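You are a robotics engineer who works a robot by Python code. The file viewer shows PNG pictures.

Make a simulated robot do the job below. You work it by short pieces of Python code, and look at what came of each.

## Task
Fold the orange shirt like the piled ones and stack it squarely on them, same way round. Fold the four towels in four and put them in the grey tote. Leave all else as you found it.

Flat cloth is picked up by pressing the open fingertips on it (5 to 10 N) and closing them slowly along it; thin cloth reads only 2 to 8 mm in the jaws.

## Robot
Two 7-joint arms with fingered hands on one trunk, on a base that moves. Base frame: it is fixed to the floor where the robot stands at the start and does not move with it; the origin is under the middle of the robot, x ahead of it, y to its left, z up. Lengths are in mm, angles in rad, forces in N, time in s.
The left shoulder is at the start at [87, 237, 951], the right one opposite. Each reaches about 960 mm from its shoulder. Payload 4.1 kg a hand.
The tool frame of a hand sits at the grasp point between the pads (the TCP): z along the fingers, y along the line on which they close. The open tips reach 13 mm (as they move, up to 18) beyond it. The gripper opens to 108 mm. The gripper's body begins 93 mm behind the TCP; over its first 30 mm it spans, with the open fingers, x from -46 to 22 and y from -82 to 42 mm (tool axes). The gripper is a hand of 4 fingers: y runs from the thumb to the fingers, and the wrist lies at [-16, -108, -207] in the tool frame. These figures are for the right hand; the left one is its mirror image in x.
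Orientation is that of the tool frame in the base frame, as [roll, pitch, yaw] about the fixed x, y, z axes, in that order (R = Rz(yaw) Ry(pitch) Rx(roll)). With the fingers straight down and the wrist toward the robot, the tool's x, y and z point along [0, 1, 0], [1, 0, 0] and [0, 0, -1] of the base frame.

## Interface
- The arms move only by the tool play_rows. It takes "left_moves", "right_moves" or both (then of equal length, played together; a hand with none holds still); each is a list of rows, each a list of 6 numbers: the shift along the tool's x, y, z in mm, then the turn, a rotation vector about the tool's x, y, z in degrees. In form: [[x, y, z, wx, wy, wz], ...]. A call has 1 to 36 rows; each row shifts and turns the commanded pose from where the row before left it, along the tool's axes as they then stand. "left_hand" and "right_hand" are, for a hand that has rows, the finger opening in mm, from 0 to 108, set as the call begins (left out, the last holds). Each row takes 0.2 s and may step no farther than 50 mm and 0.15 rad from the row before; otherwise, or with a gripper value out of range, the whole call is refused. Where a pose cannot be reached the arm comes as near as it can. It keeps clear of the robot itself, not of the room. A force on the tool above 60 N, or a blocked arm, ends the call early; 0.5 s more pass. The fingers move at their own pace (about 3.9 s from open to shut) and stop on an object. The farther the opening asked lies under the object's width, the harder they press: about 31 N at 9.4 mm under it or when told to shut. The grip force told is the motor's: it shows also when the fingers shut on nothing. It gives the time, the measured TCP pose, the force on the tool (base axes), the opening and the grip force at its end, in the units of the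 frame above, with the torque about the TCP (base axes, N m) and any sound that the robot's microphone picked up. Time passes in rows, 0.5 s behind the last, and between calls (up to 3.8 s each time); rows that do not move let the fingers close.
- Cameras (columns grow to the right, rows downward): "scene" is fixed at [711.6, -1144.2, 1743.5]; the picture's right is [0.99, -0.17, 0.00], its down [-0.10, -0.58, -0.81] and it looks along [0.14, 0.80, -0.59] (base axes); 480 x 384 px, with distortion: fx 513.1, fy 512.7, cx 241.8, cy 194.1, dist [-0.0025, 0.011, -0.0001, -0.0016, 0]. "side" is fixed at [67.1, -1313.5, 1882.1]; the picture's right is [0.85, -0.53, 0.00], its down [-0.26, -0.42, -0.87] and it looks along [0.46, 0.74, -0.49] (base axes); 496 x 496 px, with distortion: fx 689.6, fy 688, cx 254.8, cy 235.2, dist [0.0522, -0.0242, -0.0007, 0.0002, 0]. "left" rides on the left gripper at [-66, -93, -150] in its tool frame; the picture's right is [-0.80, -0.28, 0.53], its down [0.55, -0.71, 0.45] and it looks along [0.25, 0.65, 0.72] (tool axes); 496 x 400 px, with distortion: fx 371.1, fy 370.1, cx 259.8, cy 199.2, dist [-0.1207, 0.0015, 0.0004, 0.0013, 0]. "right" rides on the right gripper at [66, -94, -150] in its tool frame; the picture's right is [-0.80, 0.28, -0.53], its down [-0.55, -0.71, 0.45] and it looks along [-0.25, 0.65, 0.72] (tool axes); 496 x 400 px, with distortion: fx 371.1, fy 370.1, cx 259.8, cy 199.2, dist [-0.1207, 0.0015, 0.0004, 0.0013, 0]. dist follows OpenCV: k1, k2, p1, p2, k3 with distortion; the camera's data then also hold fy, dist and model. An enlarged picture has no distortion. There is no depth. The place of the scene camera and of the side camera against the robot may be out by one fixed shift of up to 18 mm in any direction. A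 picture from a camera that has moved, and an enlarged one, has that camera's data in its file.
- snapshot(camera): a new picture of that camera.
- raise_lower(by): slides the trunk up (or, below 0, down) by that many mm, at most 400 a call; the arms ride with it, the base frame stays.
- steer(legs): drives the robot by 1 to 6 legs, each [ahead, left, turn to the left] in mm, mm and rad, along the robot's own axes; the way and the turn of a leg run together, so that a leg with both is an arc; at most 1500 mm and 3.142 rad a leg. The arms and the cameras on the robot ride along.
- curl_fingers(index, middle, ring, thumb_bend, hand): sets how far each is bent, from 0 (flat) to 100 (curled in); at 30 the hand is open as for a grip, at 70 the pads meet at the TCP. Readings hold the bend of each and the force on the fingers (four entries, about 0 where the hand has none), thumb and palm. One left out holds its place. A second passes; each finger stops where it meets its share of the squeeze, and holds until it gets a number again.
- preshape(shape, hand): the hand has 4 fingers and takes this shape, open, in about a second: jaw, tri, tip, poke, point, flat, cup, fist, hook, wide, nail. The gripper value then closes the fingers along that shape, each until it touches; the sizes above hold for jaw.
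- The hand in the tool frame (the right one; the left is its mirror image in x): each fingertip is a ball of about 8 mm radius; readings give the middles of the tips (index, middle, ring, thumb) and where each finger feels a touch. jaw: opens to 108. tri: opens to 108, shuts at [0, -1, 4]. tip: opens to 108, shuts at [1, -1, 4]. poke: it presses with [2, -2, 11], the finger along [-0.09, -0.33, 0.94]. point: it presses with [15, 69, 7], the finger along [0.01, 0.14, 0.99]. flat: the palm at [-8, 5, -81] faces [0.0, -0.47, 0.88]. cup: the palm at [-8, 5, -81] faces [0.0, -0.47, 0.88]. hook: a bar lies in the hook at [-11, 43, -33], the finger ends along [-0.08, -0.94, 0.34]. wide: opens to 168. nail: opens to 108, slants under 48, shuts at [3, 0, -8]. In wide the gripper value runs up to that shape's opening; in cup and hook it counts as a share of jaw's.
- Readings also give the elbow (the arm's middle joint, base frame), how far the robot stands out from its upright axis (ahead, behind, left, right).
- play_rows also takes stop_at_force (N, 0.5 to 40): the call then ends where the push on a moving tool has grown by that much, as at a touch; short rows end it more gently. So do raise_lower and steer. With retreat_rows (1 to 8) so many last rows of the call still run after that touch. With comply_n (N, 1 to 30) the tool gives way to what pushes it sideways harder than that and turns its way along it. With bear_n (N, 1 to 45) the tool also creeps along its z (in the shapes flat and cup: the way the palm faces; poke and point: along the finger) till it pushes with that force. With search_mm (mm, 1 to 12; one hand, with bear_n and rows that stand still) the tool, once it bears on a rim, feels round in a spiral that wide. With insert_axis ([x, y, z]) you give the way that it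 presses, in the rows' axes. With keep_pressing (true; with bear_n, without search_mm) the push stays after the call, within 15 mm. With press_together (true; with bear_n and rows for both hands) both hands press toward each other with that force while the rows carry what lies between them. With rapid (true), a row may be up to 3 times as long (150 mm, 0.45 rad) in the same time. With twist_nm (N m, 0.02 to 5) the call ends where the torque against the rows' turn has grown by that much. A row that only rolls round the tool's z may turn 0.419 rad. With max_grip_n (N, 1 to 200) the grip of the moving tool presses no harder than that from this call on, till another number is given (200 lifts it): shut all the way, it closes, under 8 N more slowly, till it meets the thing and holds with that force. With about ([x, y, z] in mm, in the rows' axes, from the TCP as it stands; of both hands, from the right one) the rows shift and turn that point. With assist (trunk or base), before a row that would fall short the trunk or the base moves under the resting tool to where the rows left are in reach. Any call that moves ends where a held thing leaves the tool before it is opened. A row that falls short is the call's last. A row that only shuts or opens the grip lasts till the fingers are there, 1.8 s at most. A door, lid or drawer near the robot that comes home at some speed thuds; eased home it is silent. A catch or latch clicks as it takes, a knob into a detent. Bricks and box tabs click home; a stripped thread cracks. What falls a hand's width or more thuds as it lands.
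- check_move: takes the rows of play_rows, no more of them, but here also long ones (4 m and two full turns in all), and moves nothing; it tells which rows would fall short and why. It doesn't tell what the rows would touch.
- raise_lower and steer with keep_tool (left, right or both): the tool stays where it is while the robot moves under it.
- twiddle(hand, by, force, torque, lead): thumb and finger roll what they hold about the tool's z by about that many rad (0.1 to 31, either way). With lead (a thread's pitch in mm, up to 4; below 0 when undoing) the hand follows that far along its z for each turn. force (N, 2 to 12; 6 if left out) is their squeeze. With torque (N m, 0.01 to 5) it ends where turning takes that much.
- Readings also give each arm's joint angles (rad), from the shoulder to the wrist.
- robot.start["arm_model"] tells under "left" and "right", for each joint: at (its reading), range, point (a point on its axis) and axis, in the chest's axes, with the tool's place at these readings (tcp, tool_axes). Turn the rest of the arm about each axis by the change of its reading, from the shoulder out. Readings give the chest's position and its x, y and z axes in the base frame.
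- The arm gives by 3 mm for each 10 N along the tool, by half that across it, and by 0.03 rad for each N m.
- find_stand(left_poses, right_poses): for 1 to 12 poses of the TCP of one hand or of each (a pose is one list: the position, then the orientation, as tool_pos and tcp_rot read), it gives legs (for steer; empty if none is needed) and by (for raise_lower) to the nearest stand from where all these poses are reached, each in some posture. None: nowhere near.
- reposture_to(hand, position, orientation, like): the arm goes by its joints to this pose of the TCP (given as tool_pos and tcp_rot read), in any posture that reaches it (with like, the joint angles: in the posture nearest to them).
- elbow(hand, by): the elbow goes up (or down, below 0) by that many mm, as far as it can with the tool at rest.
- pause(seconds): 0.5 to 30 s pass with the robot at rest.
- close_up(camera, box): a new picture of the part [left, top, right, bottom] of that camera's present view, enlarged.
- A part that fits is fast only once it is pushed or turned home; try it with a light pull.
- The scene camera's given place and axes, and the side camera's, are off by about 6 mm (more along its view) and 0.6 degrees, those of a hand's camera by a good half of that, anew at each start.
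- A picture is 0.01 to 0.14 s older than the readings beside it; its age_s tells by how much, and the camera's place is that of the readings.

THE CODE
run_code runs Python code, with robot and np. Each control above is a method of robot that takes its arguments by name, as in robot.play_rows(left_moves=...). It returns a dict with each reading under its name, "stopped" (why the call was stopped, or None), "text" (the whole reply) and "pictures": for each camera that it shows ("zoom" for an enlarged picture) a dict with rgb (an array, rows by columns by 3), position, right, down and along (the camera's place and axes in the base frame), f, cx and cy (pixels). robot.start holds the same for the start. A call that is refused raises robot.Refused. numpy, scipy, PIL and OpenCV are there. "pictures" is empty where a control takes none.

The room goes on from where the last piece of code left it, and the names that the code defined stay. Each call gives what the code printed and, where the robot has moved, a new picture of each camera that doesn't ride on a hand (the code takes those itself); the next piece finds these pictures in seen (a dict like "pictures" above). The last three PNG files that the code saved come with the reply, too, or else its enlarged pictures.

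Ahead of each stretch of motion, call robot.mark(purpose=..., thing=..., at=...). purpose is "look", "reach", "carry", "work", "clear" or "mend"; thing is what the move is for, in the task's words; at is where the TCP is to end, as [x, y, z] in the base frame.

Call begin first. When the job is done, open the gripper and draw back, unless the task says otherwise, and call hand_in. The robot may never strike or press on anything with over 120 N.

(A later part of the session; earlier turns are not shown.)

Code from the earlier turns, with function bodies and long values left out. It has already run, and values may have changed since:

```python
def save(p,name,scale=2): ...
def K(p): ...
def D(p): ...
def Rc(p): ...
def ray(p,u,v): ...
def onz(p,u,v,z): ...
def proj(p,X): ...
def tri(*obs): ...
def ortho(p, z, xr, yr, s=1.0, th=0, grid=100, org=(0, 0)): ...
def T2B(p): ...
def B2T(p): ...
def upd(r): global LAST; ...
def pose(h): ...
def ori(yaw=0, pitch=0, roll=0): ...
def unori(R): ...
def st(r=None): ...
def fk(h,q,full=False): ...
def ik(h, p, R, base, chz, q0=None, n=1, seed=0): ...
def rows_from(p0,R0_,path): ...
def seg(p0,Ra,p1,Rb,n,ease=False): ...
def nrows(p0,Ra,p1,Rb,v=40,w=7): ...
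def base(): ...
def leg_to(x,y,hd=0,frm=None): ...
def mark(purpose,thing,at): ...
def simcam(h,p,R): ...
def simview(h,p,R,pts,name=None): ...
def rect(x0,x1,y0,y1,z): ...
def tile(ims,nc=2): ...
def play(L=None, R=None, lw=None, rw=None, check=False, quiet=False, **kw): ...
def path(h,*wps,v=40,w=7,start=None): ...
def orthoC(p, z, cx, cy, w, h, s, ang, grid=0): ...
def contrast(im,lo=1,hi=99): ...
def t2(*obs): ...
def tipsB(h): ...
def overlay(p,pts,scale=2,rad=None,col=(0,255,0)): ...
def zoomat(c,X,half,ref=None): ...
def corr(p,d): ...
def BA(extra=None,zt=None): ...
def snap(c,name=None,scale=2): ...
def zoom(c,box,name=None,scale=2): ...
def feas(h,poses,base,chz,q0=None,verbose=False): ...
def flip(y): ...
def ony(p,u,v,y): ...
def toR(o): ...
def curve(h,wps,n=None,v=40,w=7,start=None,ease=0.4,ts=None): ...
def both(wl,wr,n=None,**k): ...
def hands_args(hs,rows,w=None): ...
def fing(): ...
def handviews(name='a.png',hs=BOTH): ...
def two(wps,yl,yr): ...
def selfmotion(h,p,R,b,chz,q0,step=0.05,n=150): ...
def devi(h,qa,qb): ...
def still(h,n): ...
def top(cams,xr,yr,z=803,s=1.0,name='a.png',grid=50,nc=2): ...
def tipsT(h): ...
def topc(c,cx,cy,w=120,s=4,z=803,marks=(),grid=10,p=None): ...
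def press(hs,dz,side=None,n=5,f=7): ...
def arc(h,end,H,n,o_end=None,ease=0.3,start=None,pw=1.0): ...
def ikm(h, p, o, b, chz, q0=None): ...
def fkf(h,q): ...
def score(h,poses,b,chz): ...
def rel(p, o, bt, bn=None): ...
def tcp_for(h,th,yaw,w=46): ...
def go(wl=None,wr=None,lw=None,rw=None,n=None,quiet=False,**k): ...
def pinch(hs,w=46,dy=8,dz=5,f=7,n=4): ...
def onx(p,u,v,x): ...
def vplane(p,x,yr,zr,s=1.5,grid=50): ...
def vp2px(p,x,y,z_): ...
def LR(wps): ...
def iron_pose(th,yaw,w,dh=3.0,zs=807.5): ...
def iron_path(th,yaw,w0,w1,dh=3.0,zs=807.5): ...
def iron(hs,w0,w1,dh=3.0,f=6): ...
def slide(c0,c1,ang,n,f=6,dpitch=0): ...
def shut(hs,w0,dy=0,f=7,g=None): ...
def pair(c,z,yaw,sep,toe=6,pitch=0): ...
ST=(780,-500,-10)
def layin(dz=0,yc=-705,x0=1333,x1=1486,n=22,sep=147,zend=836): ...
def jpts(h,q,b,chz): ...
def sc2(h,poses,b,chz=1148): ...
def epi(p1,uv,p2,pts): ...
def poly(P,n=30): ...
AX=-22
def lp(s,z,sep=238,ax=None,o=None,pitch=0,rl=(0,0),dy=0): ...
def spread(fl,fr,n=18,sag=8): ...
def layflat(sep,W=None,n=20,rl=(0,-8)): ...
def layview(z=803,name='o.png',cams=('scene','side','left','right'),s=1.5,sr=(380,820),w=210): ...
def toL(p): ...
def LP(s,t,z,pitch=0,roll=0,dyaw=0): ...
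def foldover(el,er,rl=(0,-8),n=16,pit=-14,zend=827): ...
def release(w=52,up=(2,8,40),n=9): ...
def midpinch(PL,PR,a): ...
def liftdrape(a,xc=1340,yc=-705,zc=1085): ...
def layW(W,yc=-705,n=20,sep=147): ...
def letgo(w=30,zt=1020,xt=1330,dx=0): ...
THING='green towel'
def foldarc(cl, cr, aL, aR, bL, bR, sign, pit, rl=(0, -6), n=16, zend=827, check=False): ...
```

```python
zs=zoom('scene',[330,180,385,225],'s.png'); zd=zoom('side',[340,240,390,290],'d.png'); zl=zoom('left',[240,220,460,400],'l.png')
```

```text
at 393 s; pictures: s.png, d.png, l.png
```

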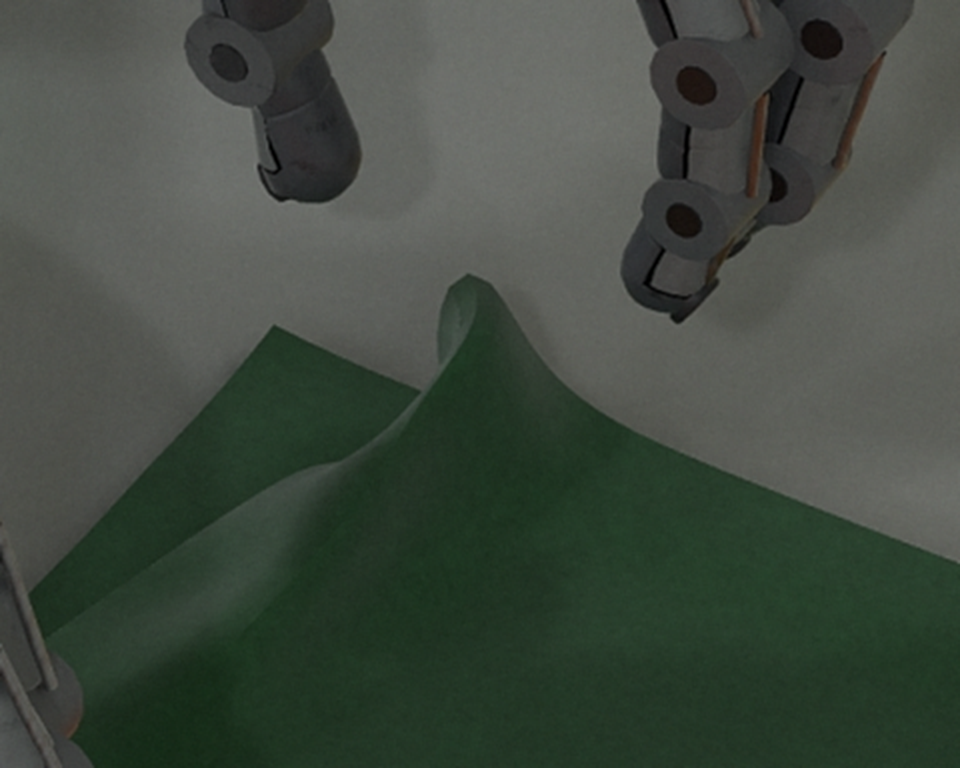

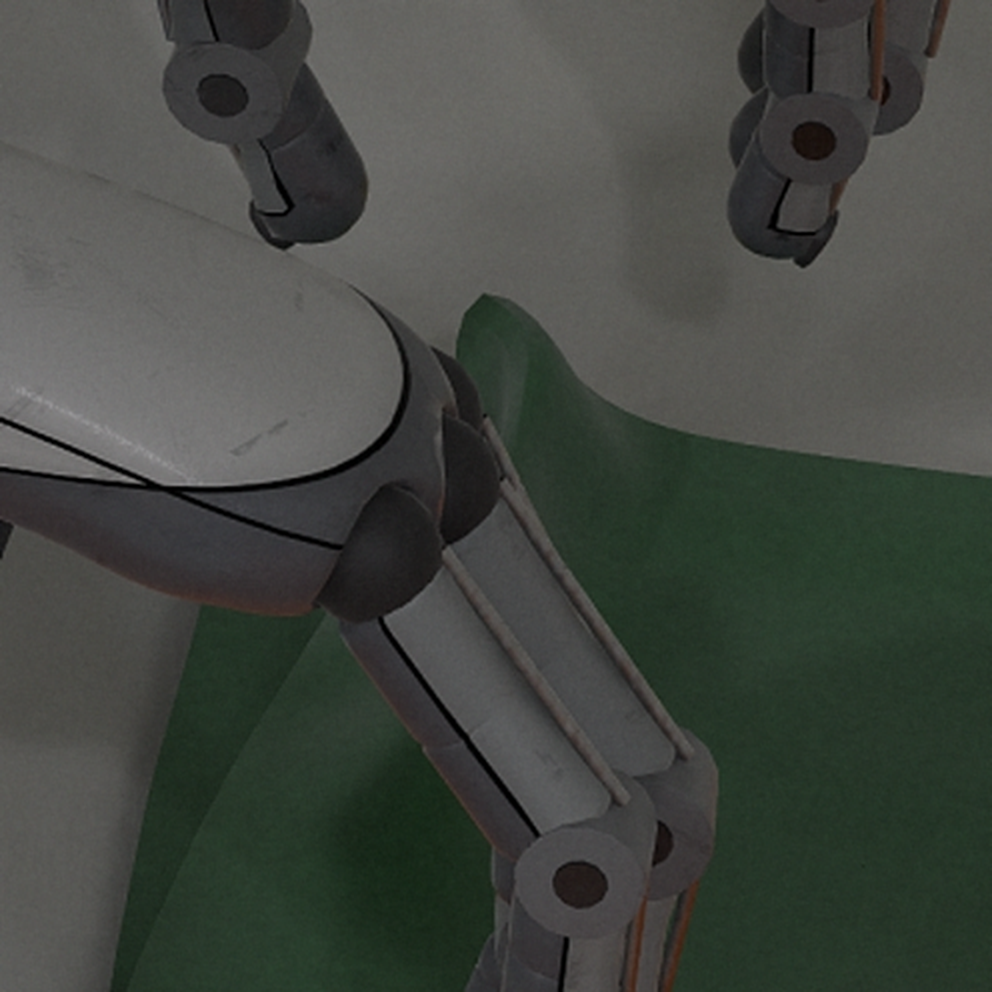

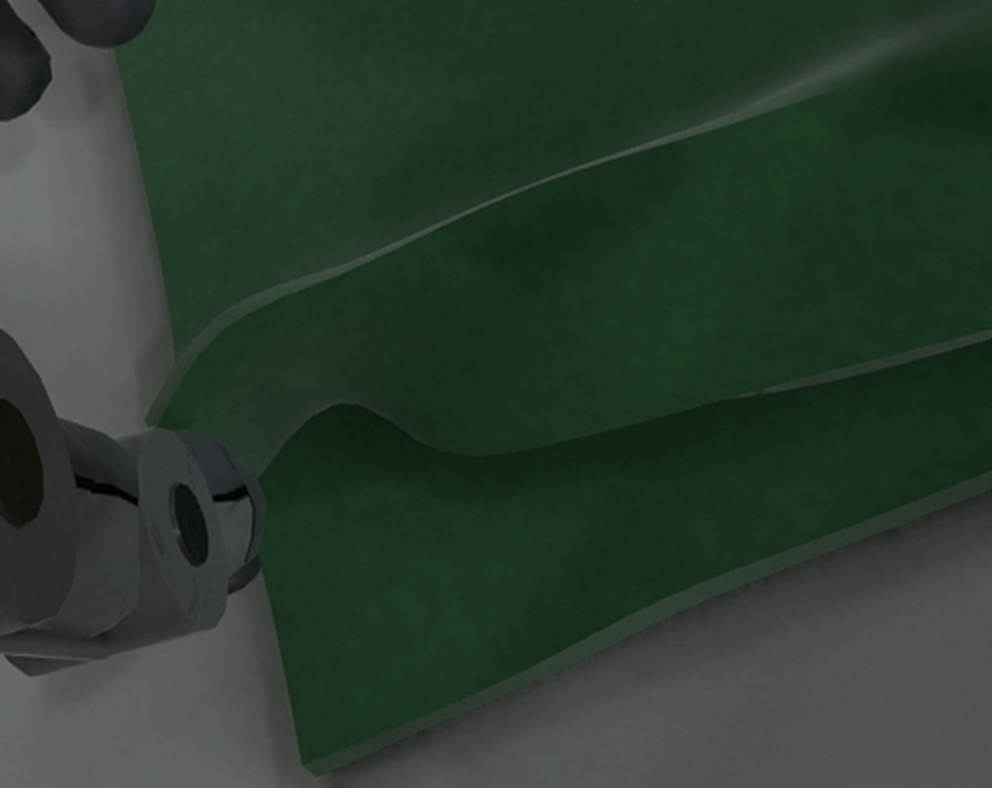

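```python
yw=AX-18; th=np.array(LP(555,137,0)[0][:2]); T=tcp_for('left',th,yw,36)
mark('mend',THING,(*T,819))
go([((*(T*.8+pose('left')[0][:2]*.2),848),(yw,4)),((*T,824),(yw,1))],None,lw=36,n=7)
press(['left'],4,n=2,f=5); fing()
zl=zoom('left',[200,190,460,400],'l.png'); zs=zoom('scene',[330,180,385,225],'s.png')
```

```text
t 394.9 stopped None []
  left [1200.   291.6  824.2] [-39.9   1.1   0.2] F [ 0.5  0.1 -0.6] w 36.6 gf 0.0 elb [1033.  663. 1176.]
  right [1073.2  119.5  867.7] [-27.7  10.8  -5.6] F [-0.7 -2.  -1.1] w 52.2 gf 0.0 elb [ 968.  -73. 1256.]
  base [555.7 287.6] -8.9 chest [ 561.9  289.1 1149.7]
t 396.0 stopped None []
  left [1200.2  290.1  818.3] [-40.    1.2   0.1] F [-1.   0.1  4.4] w 35.9 gf 0.1 elb [1035.  661. 1171.]
  right [1073.3  119.3  867.5] [-27.7  10.8  -5.6] F [-0.3 -1.6 -0.8] w 52.2 gf 0.1 elb [ 968.  -73. 1256.]
  base [555.7 287.6] -8.9 chest [ 561.4  289.  1149.8]
  left ff [0.0, 0.0, 0.0, 0.0, 0.1, 0.0] tips [[-8.0, 26.2, 3.6], [9.7, 25.6, 4.0], [27.1, 26.0, -0.6], [1.4, -25.8, 2.7]]
  right ff [0.0, 0.0, 0.0, 0.0, 0.0, 0.1] tips [[9.3, 34.7, 4.2], [-10.4, 34.4, 3.6], [-27.6, 33.7, -0.3], [-3.0, -35.2, 3.1]]
at 396 s; pictures: scene, side, l.png, s.png
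```

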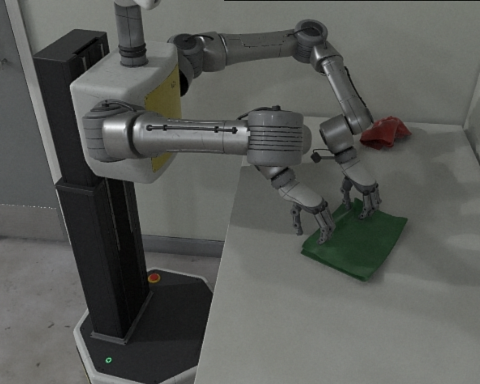

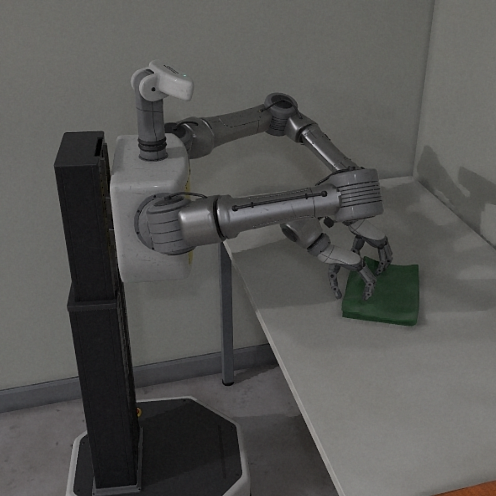

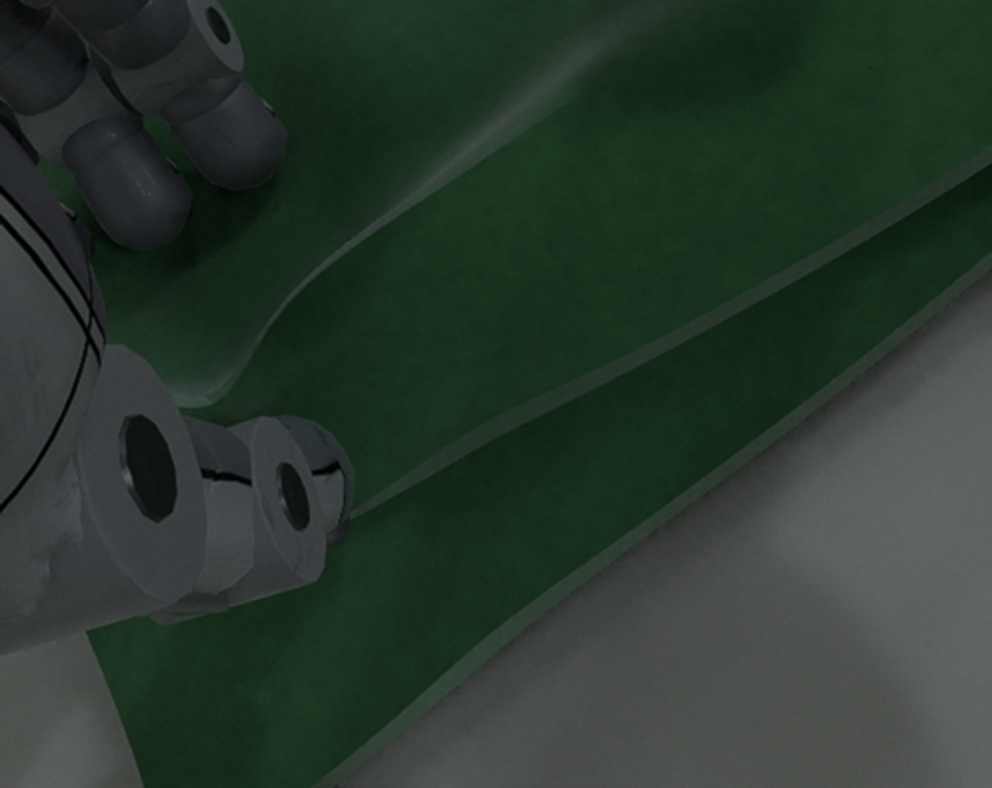

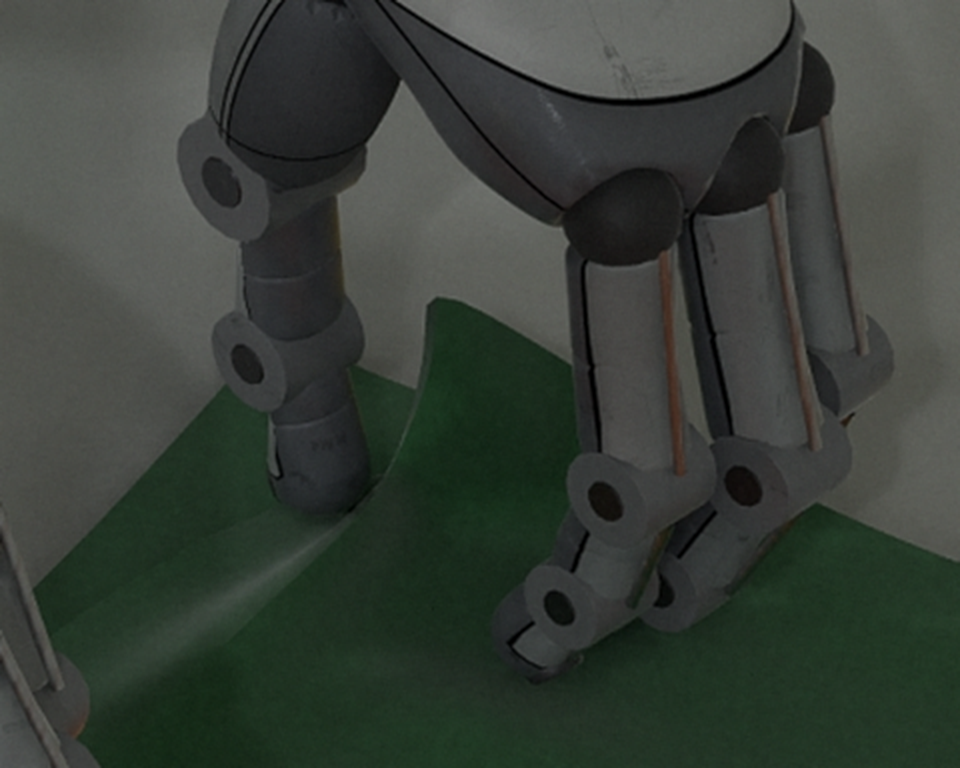

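```python
p,R=pose('left'); u=np.array([np.cos(np.radians(yw)),np.sin(np.radians(yw)),0])
pa=[(p-u*19*k,ori(yw,0.6)) for k in np.r_[np.arange(1,8)/7,1]]
play(pa,None,lw=74,bear_n=5); fing()
zl=zoom('left',[200,190,460,400],'l.png'); zs=zoom('scene',[330,180,385,225],'s.png')
```

```text
t 398.3 stopped None []
  left [1186.3  301.5  816.5] [-40.    1.1   0. ] F [ 1.5 -0.9  5.5] w 72.9 gf 0.1 elb [1029.  674. 1172.]
  right [1073.4  119.1  867.6] [-27.7  10.8  -5.6] F [-0.3 -1.8 -1. ] w 52.2 gf 0.0 elb [ 968.  -73. 1256.]
  base [555.8 287.5] -8.9 chest [ 561.5  288.9 1149.7]
  left ff [0.0, 0.0, 0.0, 0.0, 0.0, 0.0] tips [[-8.7, 44.2, 4.7], [9.9, 44.2, 4.1], [27.4, 44.9, 0.3], [5.3, -45.2, 2.3]]
  right ff [0.0, 0.0, 0.0, 0.1, 0.0, 0.0] tips [[9.3, 34.7, 4.2], [-10.4, 34.4, 3.6], [-27.6, 33.7, -0.3], [-3.0, -35.2, 3.1]]
at 398 s; pictures: scene, side, l.png, s.png
```

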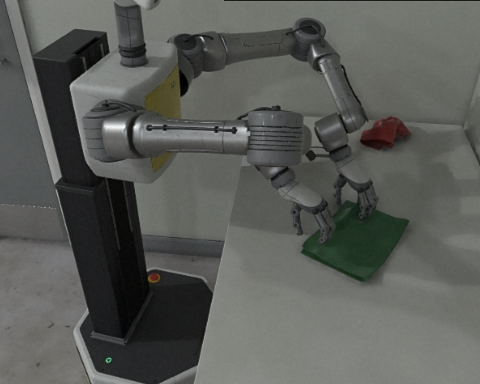

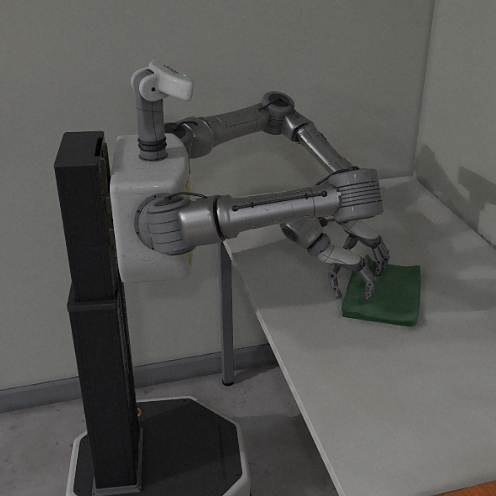

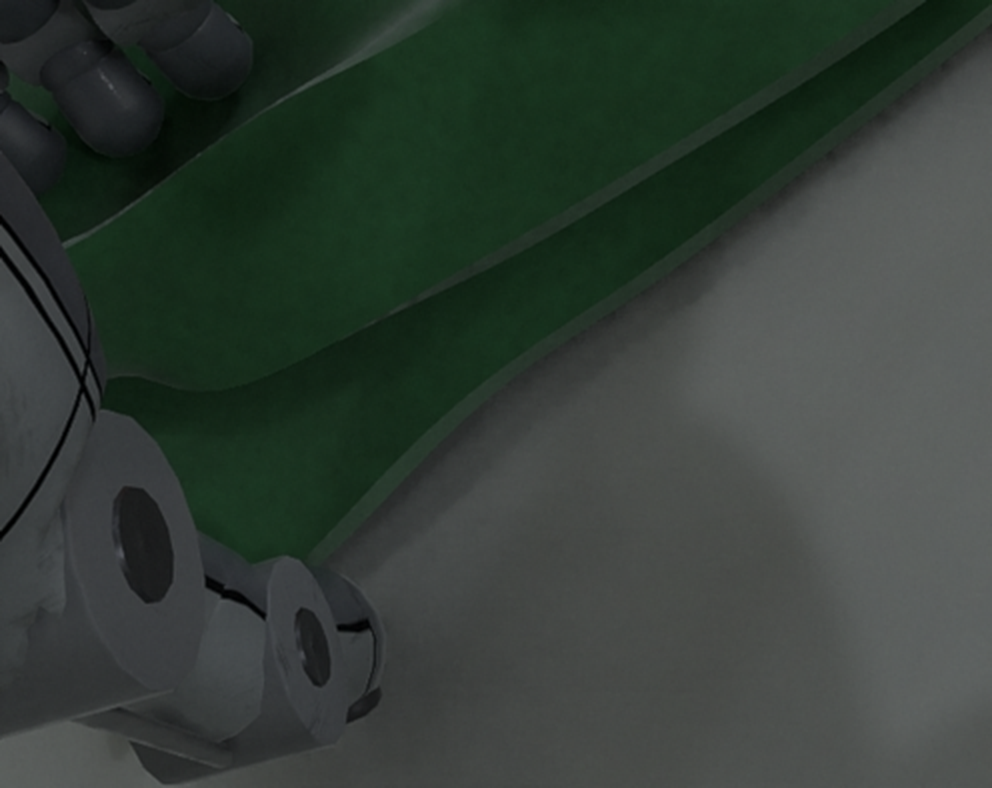

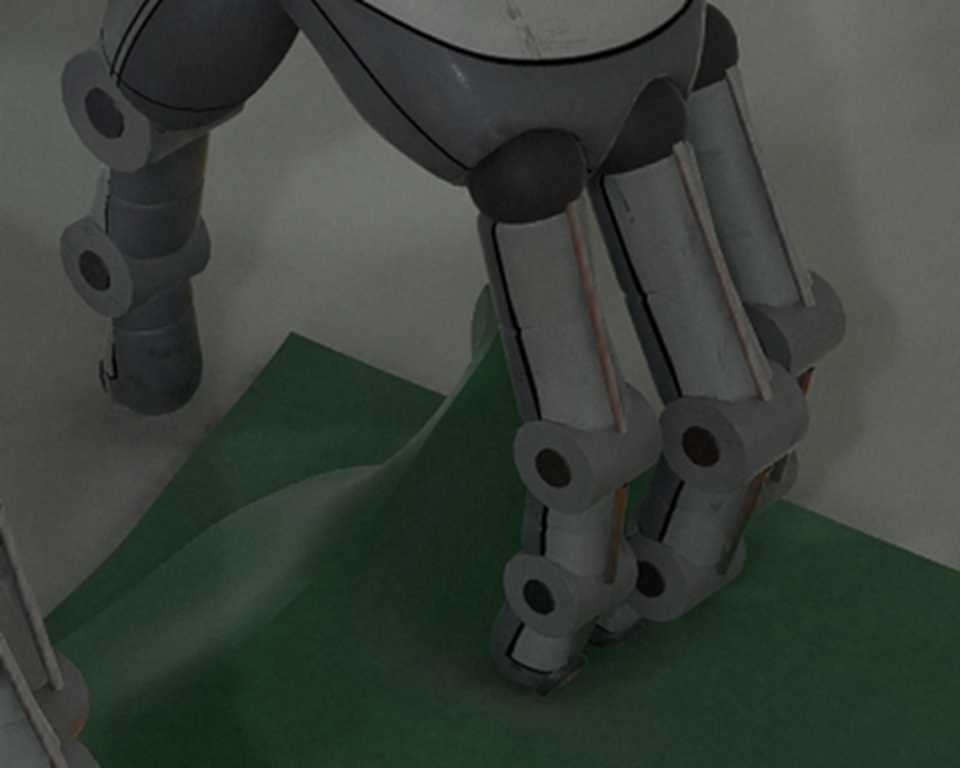

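```python
A2=AX+84.5
PL=np.array(LP(548,38,0)[0][:2]); PR=np.array(LP(692,24,0)[0][:2]); S2=(750,-25,28)
print(PL,PR,score('left',[((*PL,820),(A2-6,0))],S2,1148),score('right',[((*PR,820),(A2+6,0)),((*PR,900),(A2+6,0))],S2,1148))
hl=rel((*PL,895),(A2-6,0),S2); hr=rel((*PR,895),(A2+6,0),S2)
pl0=pose('left')[0]; pr0=pose('right')[0]
wl=[((pl0[0]-2,pl0[1],862),(yw+4,1)),hl]; wr=[((pr0[0]+3,pr0[1]-2,878),(-22,9,-5)),hr]
L,R=both(wl,wr,n=13,ts=[0,.22,1]); print([round(float(np.linalg.norm(a[0]-b[0]))) for a,b in zip(L,R)])
mark('reach',THING,(*((PL+PR)/2),895))
go(wl,wr,n=13,ts=[0,.22,1])
layview(807,sr=(450,790),name='o1.png',cams=('scene','side'))
r=robot.steer(legs=[leg_to(*S2)]); st(r)
layview(807,sr=(450,790))
```

```text
[1137.83700575  220.47433153] [1266.1069885   153.55040811] [0.37] [0.45, 0.44]
[218, 216, 215, 213, 208, 200, 188, 175, 163, 152, 146, 144, 145]
t 402.0 stopped None []
  left [1012.7  251.3  892.2] [19.7 -0.1  0.7] F [ 2.3 -0.2  2.3] w 72.9 gf 0.0 elb [1065.  497. 1212.]
  right [1075.7  120.3  895.1] [31.7 -0.2  0. ] F [-2.8  0.8 -0.9] w 52.2 gf 0.0 elb [ 886. -167. 1334.]
  base [555.7 287.5] -8.9 chest [ 561.6  287.5 1146.8]
t 404.8 stopped None []
  left [1138.   223.7  892. ] [56.3 -0.2  0.7] F [0.8 0.3 1.5] w 72.9 gf 0.2 elb [1032.  452. 1212.]
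  right [1266.4  156.1  894.4] [68.4 -0.2  0. ] F [-1.6 -1.1 -0.2] w 52.2 gf 0.0 elb [1286. -187. 1333.]
  base [750.1 -18.6] 27.9 chest [ 754.5  -16.5 1146.8]
at 405 s; pictures: scene, side, o1.png, o.png
```

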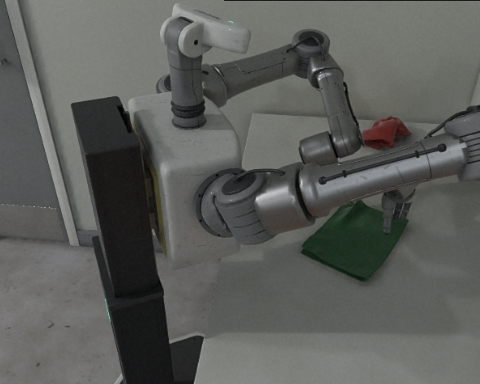

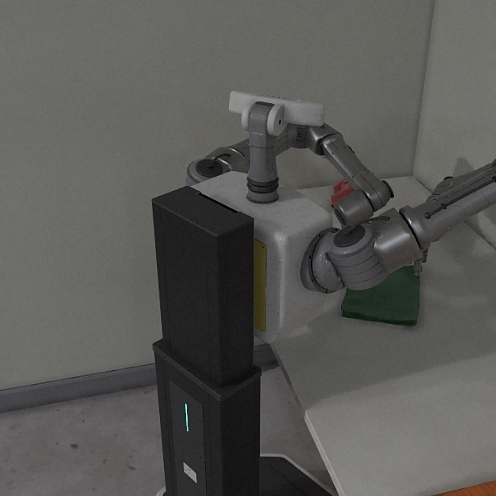

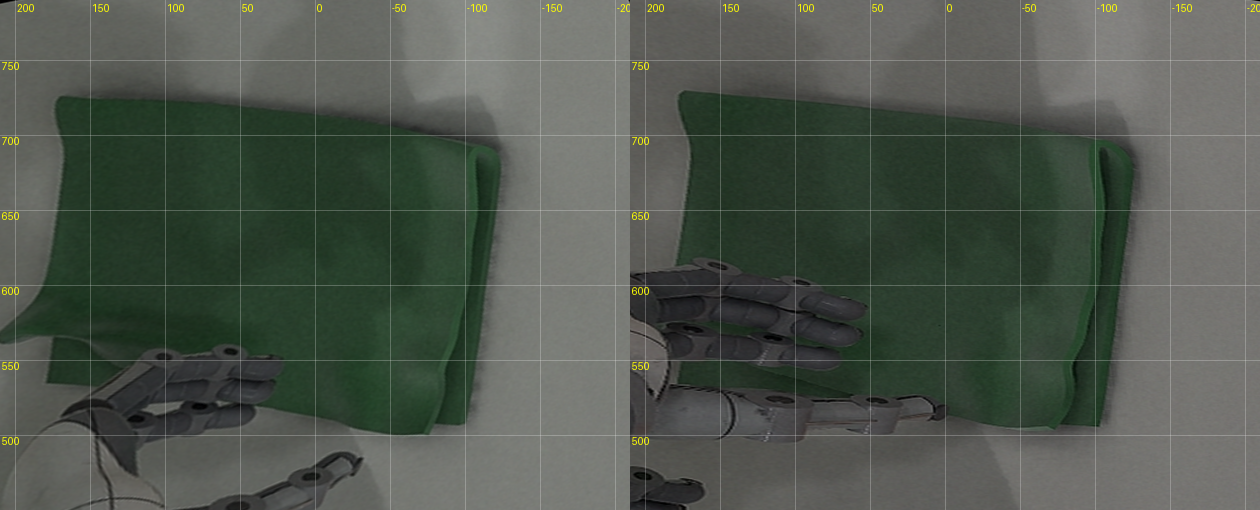

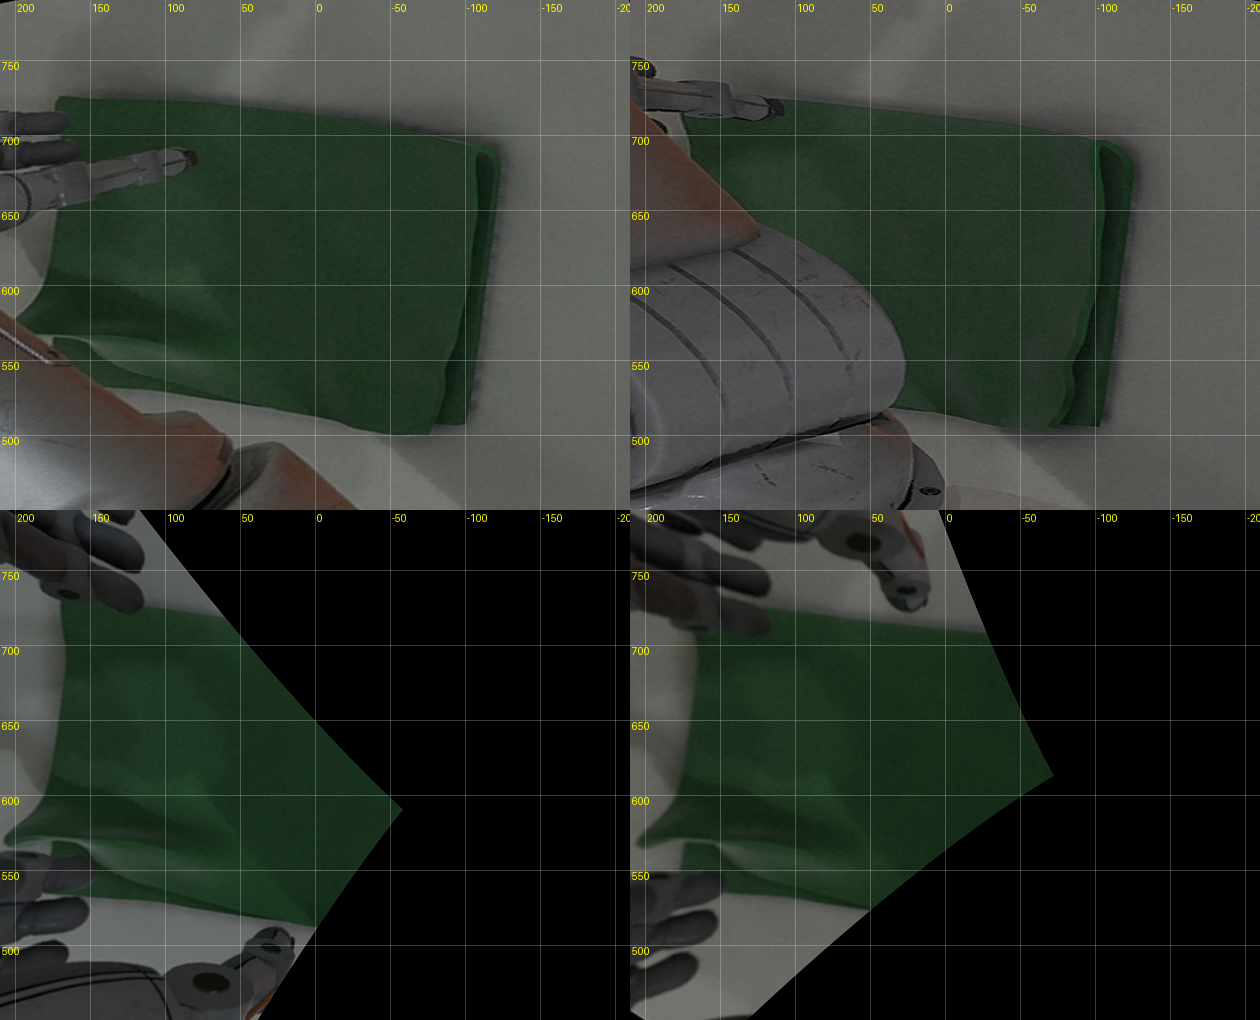

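```python
PL=np.array(LP(548,41,0)[0][:2]); PR=np.array(LP(692,24,0)[0][:2])
midpinch(PL,PR,A2-1)
handviews('a.png'); zs=zoom('scene',[290,190,420,294],'s.png')
```

```text
t 406.5 stopped None []
  left [1138.4  223.9  826.4] [55.3 -0.  -0.2] F [1.6 1.  2.8] w 52.2 gf 0.1 elb [1044.  441. 1183.]
  right [1265.8  153.7  826.3] [67.4  0.3 -0. ] F [-1.9 -2.   0.1] w 52.2 gf 0.1 elb [1311. -186. 1263.]
  base [750.  -18.5] 27.9 chest [ 754.   -16.2 1147.2]
t 407.9 stopped None []
  left [1138.1  223.6  819.2] [55.3  0.1 -0.2] F [2.7 0.4 4.9] w 51.8 gf 0.2 elb [1044.  439. 1178.]
  right [1265.7  154.   817.6] [67.4  0.5  0. ] F [-0.3 -2.9  6.9] w 52.2 gf 0.0 elb [1313. -185. 1254.]
  base [750.1 -18.6] 27.9 chest [ 753.3  -16.6 1147.2]
t 413.0 stopped None []
  left [1138.4  223.2  819.2] [55.4  0.  -0.2] F [1.4 0.2 7.6] w 0.0 gf 15.7 elb [1044.  439. 1178.]
  right [1264.   154.5  818.6] [67.6  0.4  0. ] F [-2.1 -1.5  6.6] w 0.0 gf 16.1 elb [1314. -184. 1254.]
  base [750.  -18.5] 27.9 chest [ 752.7  -16.7 1147.3]
  left ff [0.1, 0.1, 0.0, 0.0, 0.0, 0.1] tips [[-10.7, 2.3, 4.3], [10.4, 7.3, 3.9], [27.0, 2.7, 1.0], [1.3, -17.6, 3.4]]
  right ff [0.1, 0.0, 0.1, 0.0, 0.0, 0.0] tips [[8.4, 5.8, 5.0], [-10.3, 7.9, 4.4], [-26.8, 1.6, -0.3], [-0.1, -11.6, 4.1]]
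at 413 s; pictures: scene, side, a.png, s.png
```

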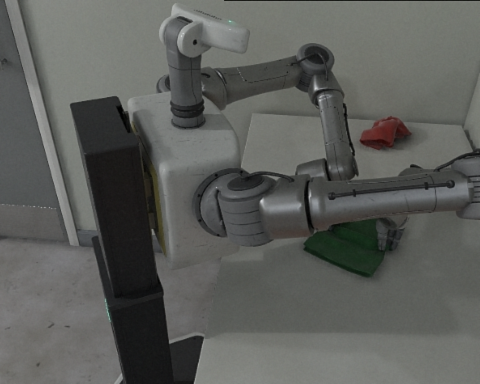

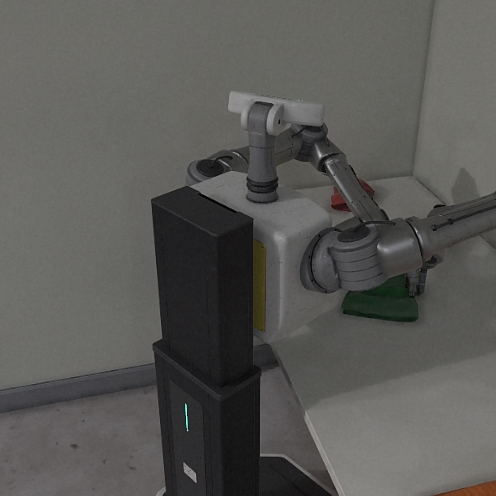

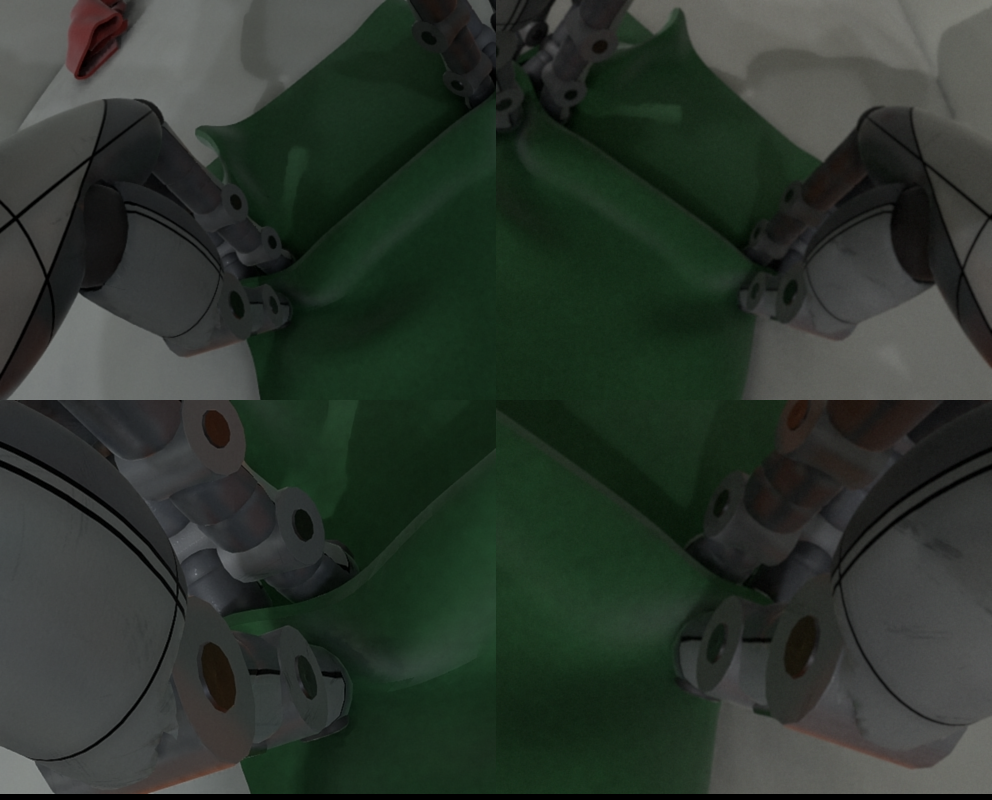

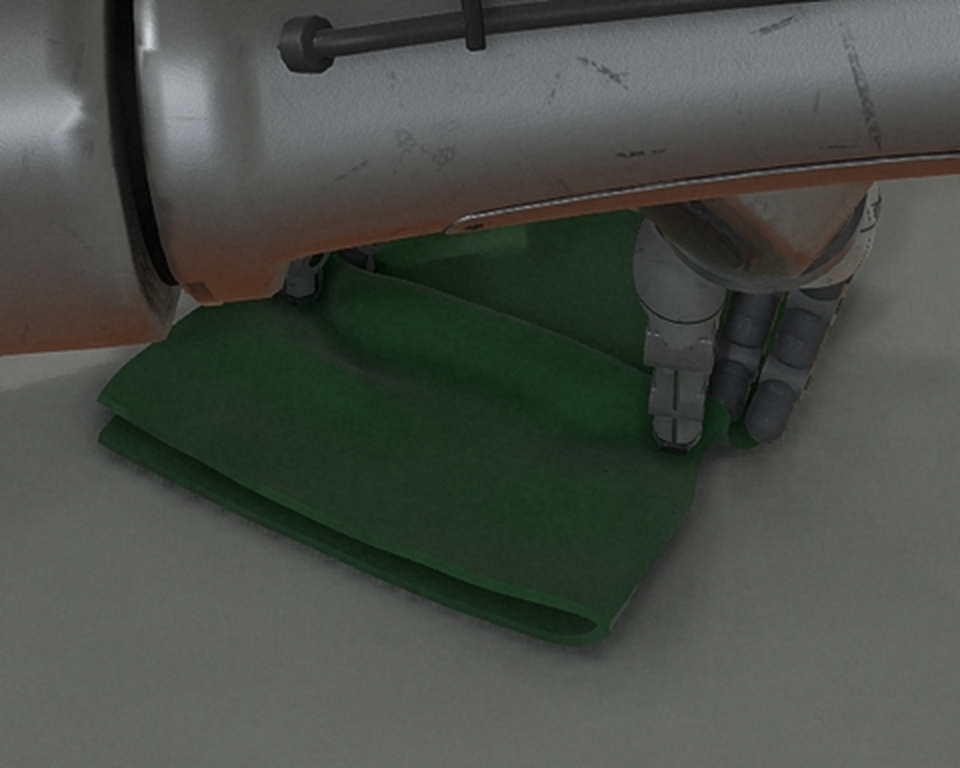

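```python
Wg=[(1420,1110,0),(1495,1040,0),(1500,1000,0),(1485,985,0),(1445,972,3),(1412,945,6),(1390,910,9),(1380,878,10)]
P=[pair((w[0],-704),w[1],0,147,pitch=w[2]) for w in Wg]
print(score('left',[p[0] for p in P],ST,1148),score('right',[p[1] for p in P],ST,1148))
liftdrape(A2-1,xc=1400,zc=1105); fing()
handviews('a.png'); zs=zoom('scene',[340,110,480,260],'s.png')
```

```text
[0.4, 0.54, 0.54, 0.5, 0.45, 0.43, 0.43, 0.41] [0.4, 0.31, 0.34, 0.38, 0.54, 0.67, 0.64, 0.53]
t 417.5 stopped None []
  left [1320.4  258.7 1102.5] [32.1 -0.1 -0.1] F [ 1.2 -0.2  0.5] w 0.0 gf 15.7 elb [ 992.  459. 1323.]
  right [1412.1  143.  1102. ] [43.7 -0.2 -0.1] F [-2.6  0.2  0.2] w 0.0 gf 15.9 elb [1238. -247. 1404.]
  base [750.  -18.5] 27.9 chest [ 754.3  -16.1 1147.3]
  left ff [0.0, 0.1, 0.0, 0.0, 0.0, 0.0] tips [[-11.1, 1.6, 4.1], [9.9, 5.9, 4.0], [27.0, 2.7, 1.0], [0.8, -18.0, 4.9]]
  right ff [0.0, 0.0, 0.0, 0.0, 0.0, 0.0] tips [[7.3, 6.4, 6.3], [-9.8, 7.9, 4.8], [-26.8, 1.6, -0.3], [-0.1, -11.6, 4.1]]
at 419 s; pictures: scene, side, a.png, s.png
```

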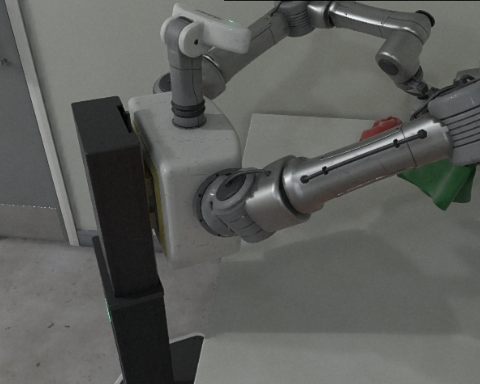

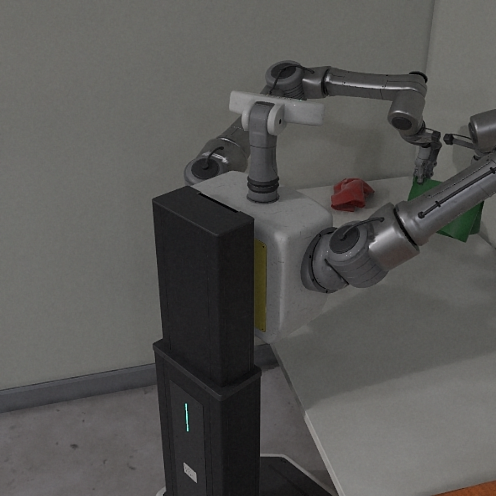

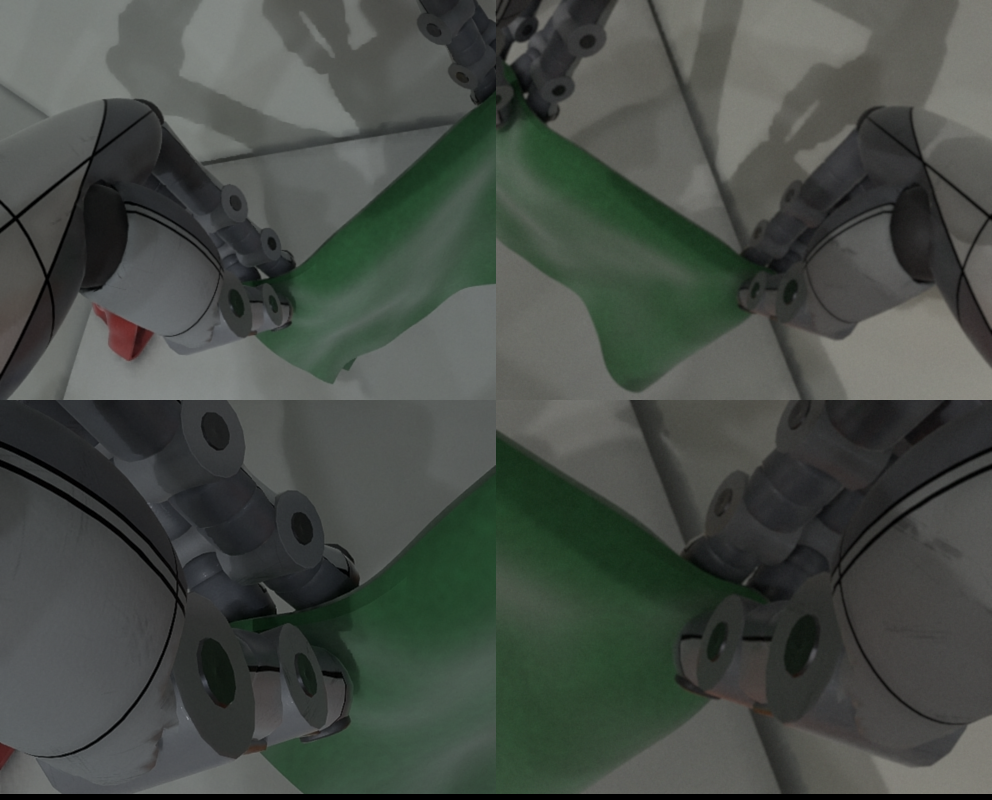

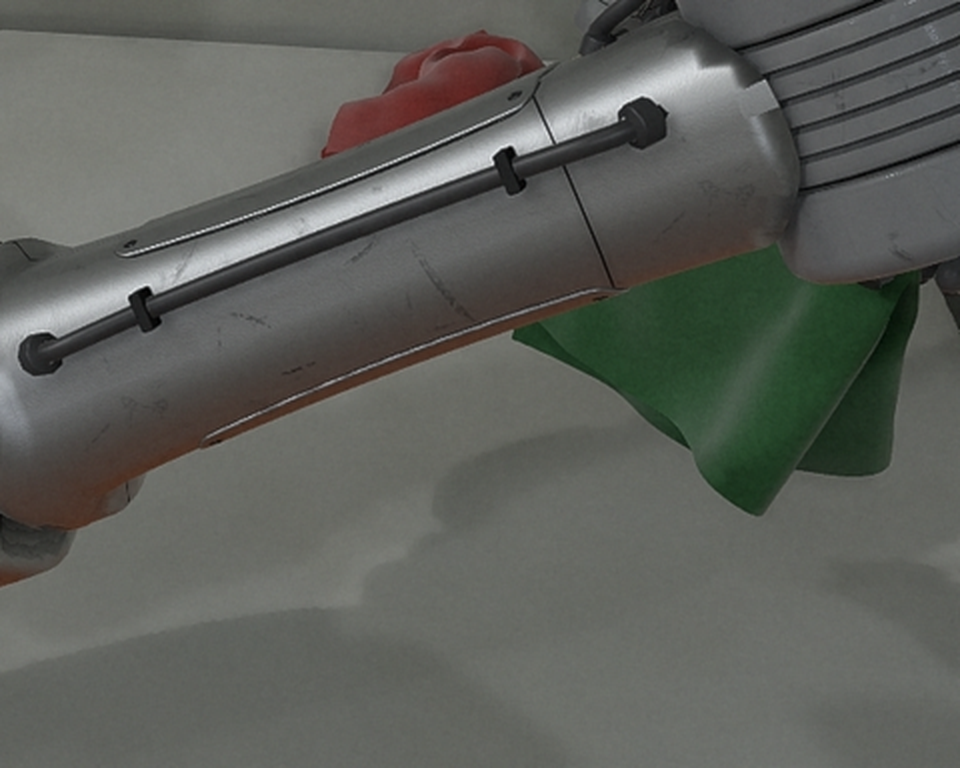

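```python
zd=zoom('side',[400,160,496,256],'d.png'); pr=snap('right','r.png')
```

```text
at 419 s; pictures: d.png, r.png
```

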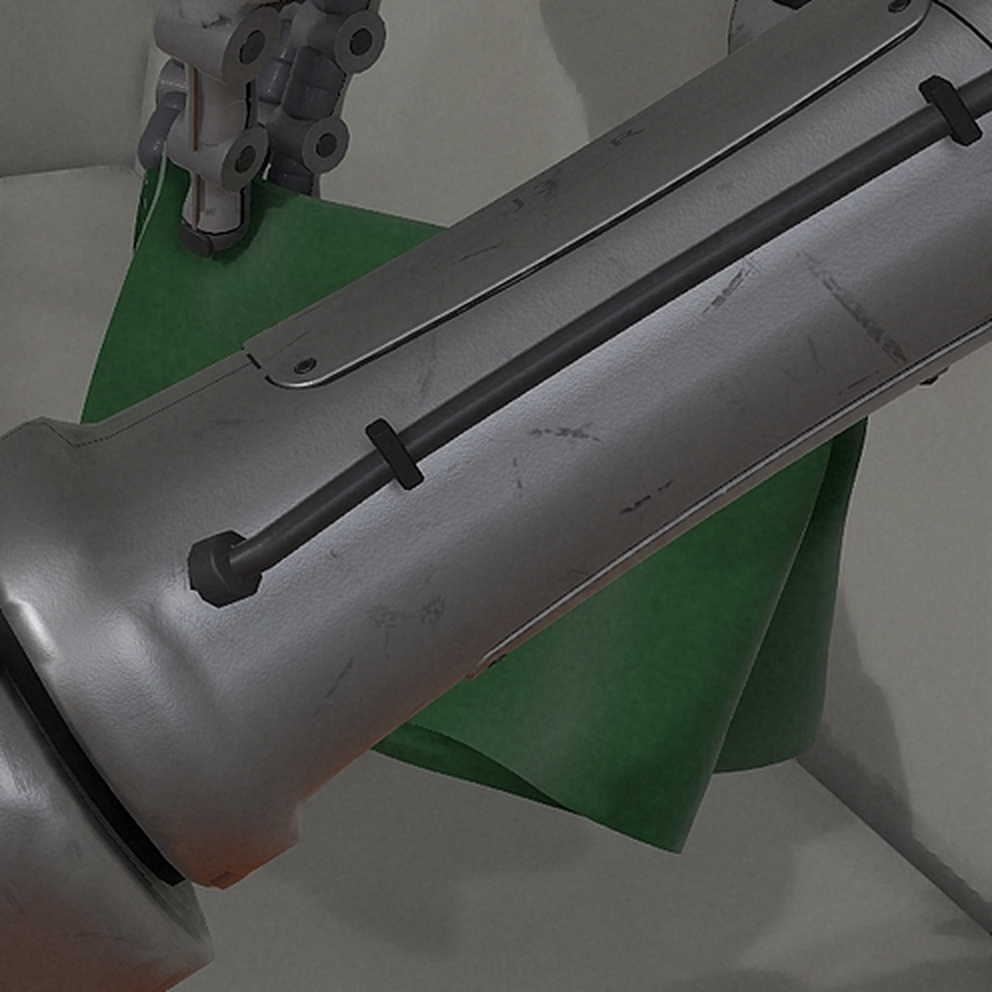

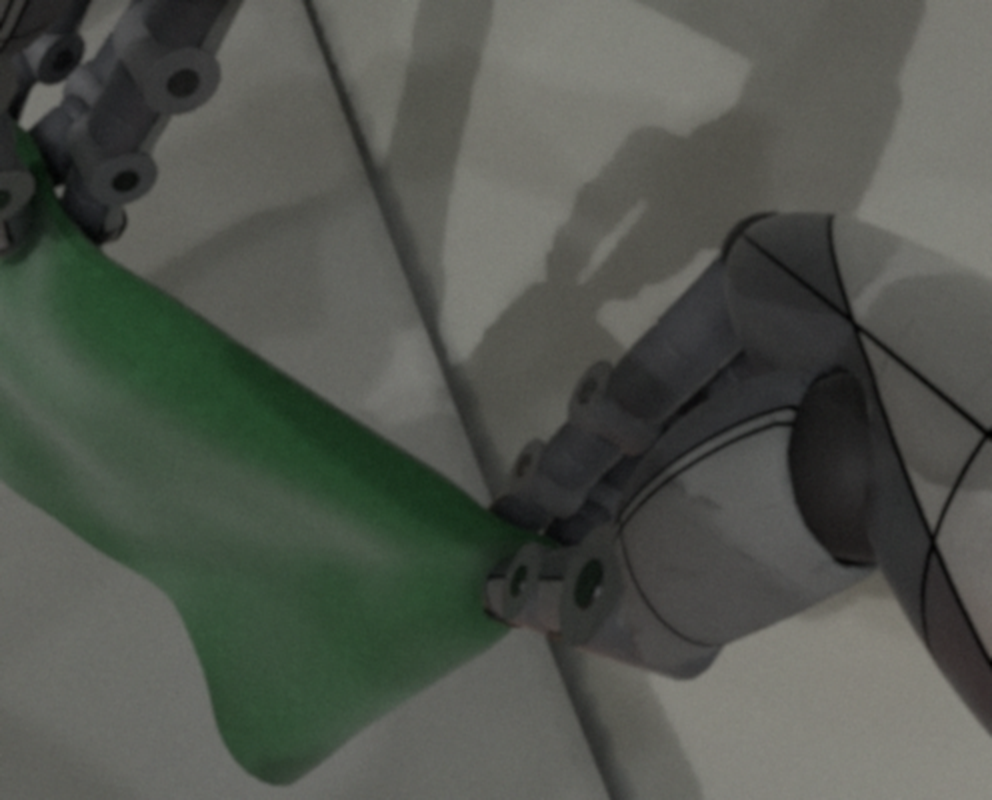

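```python
p,R=pose('right'); R0_=ori(38,0)
for X,e in[t2((zs,760,515),(zd,680,852),(pr,280,783)),t2((zs,888,467),(zd,812,750))]:
    print(X,e,R0_.inv().apply(X-p).round())
```

```text
[1374.2  105.1  978.8] [3.6, 2.6, 6.1] [ -7. -53. 123.]
[1453.3  165.6  965.7] [1.0, 1.0] [ -8.  46. 136.]
at 419 s; pictures: none, as the robot has not moved
```

```python
r=robot.steer(legs=[leg_to(*ST)]); st(r)
pl=snap('left','l.png'); pr=snap('right','r.png')
Wg=[(1485,1055,19),(1505,1003,25),(1490,990,25),(1445,978,22),(1405,950,18),(1385,912,14),(1380,880,12)]
P=[pair((w[0],-704),w[1],0,147,pitch=w[2]) for w in Wg]
print(score('left',[p[0] for p in P],base(),1148),score('right',[p[1] for p in P],base(),1148))
```

```text
t 422.1 stopped None []
  left [1400.2 -614.2 1102.7] [-5.3 -0.1 -0.1] F [-0.  -1.  -0.3] w 0.0 gf 15.9 elb [1259. -256. 1323.]
  right [1402.6 -761.8 1101.9] [ 6.4 -0.2 -0.1] F [-2.2  1.5 -1. ] w 0.0 gf 15.9 elb [1027. -967. 1404.]
  base [ 775.9 -490.4] -9.4 chest [ 783.  -489.4 1147.3]
[0.41, 0.4, 0.4, 0.4, 0.41, 0.41, 0.41] [0.5, 0.55, 0.51, 0.52, 0.53, 0.53, 0.5]
at 423 s; pictures: scene, side, l.png, r.png
```

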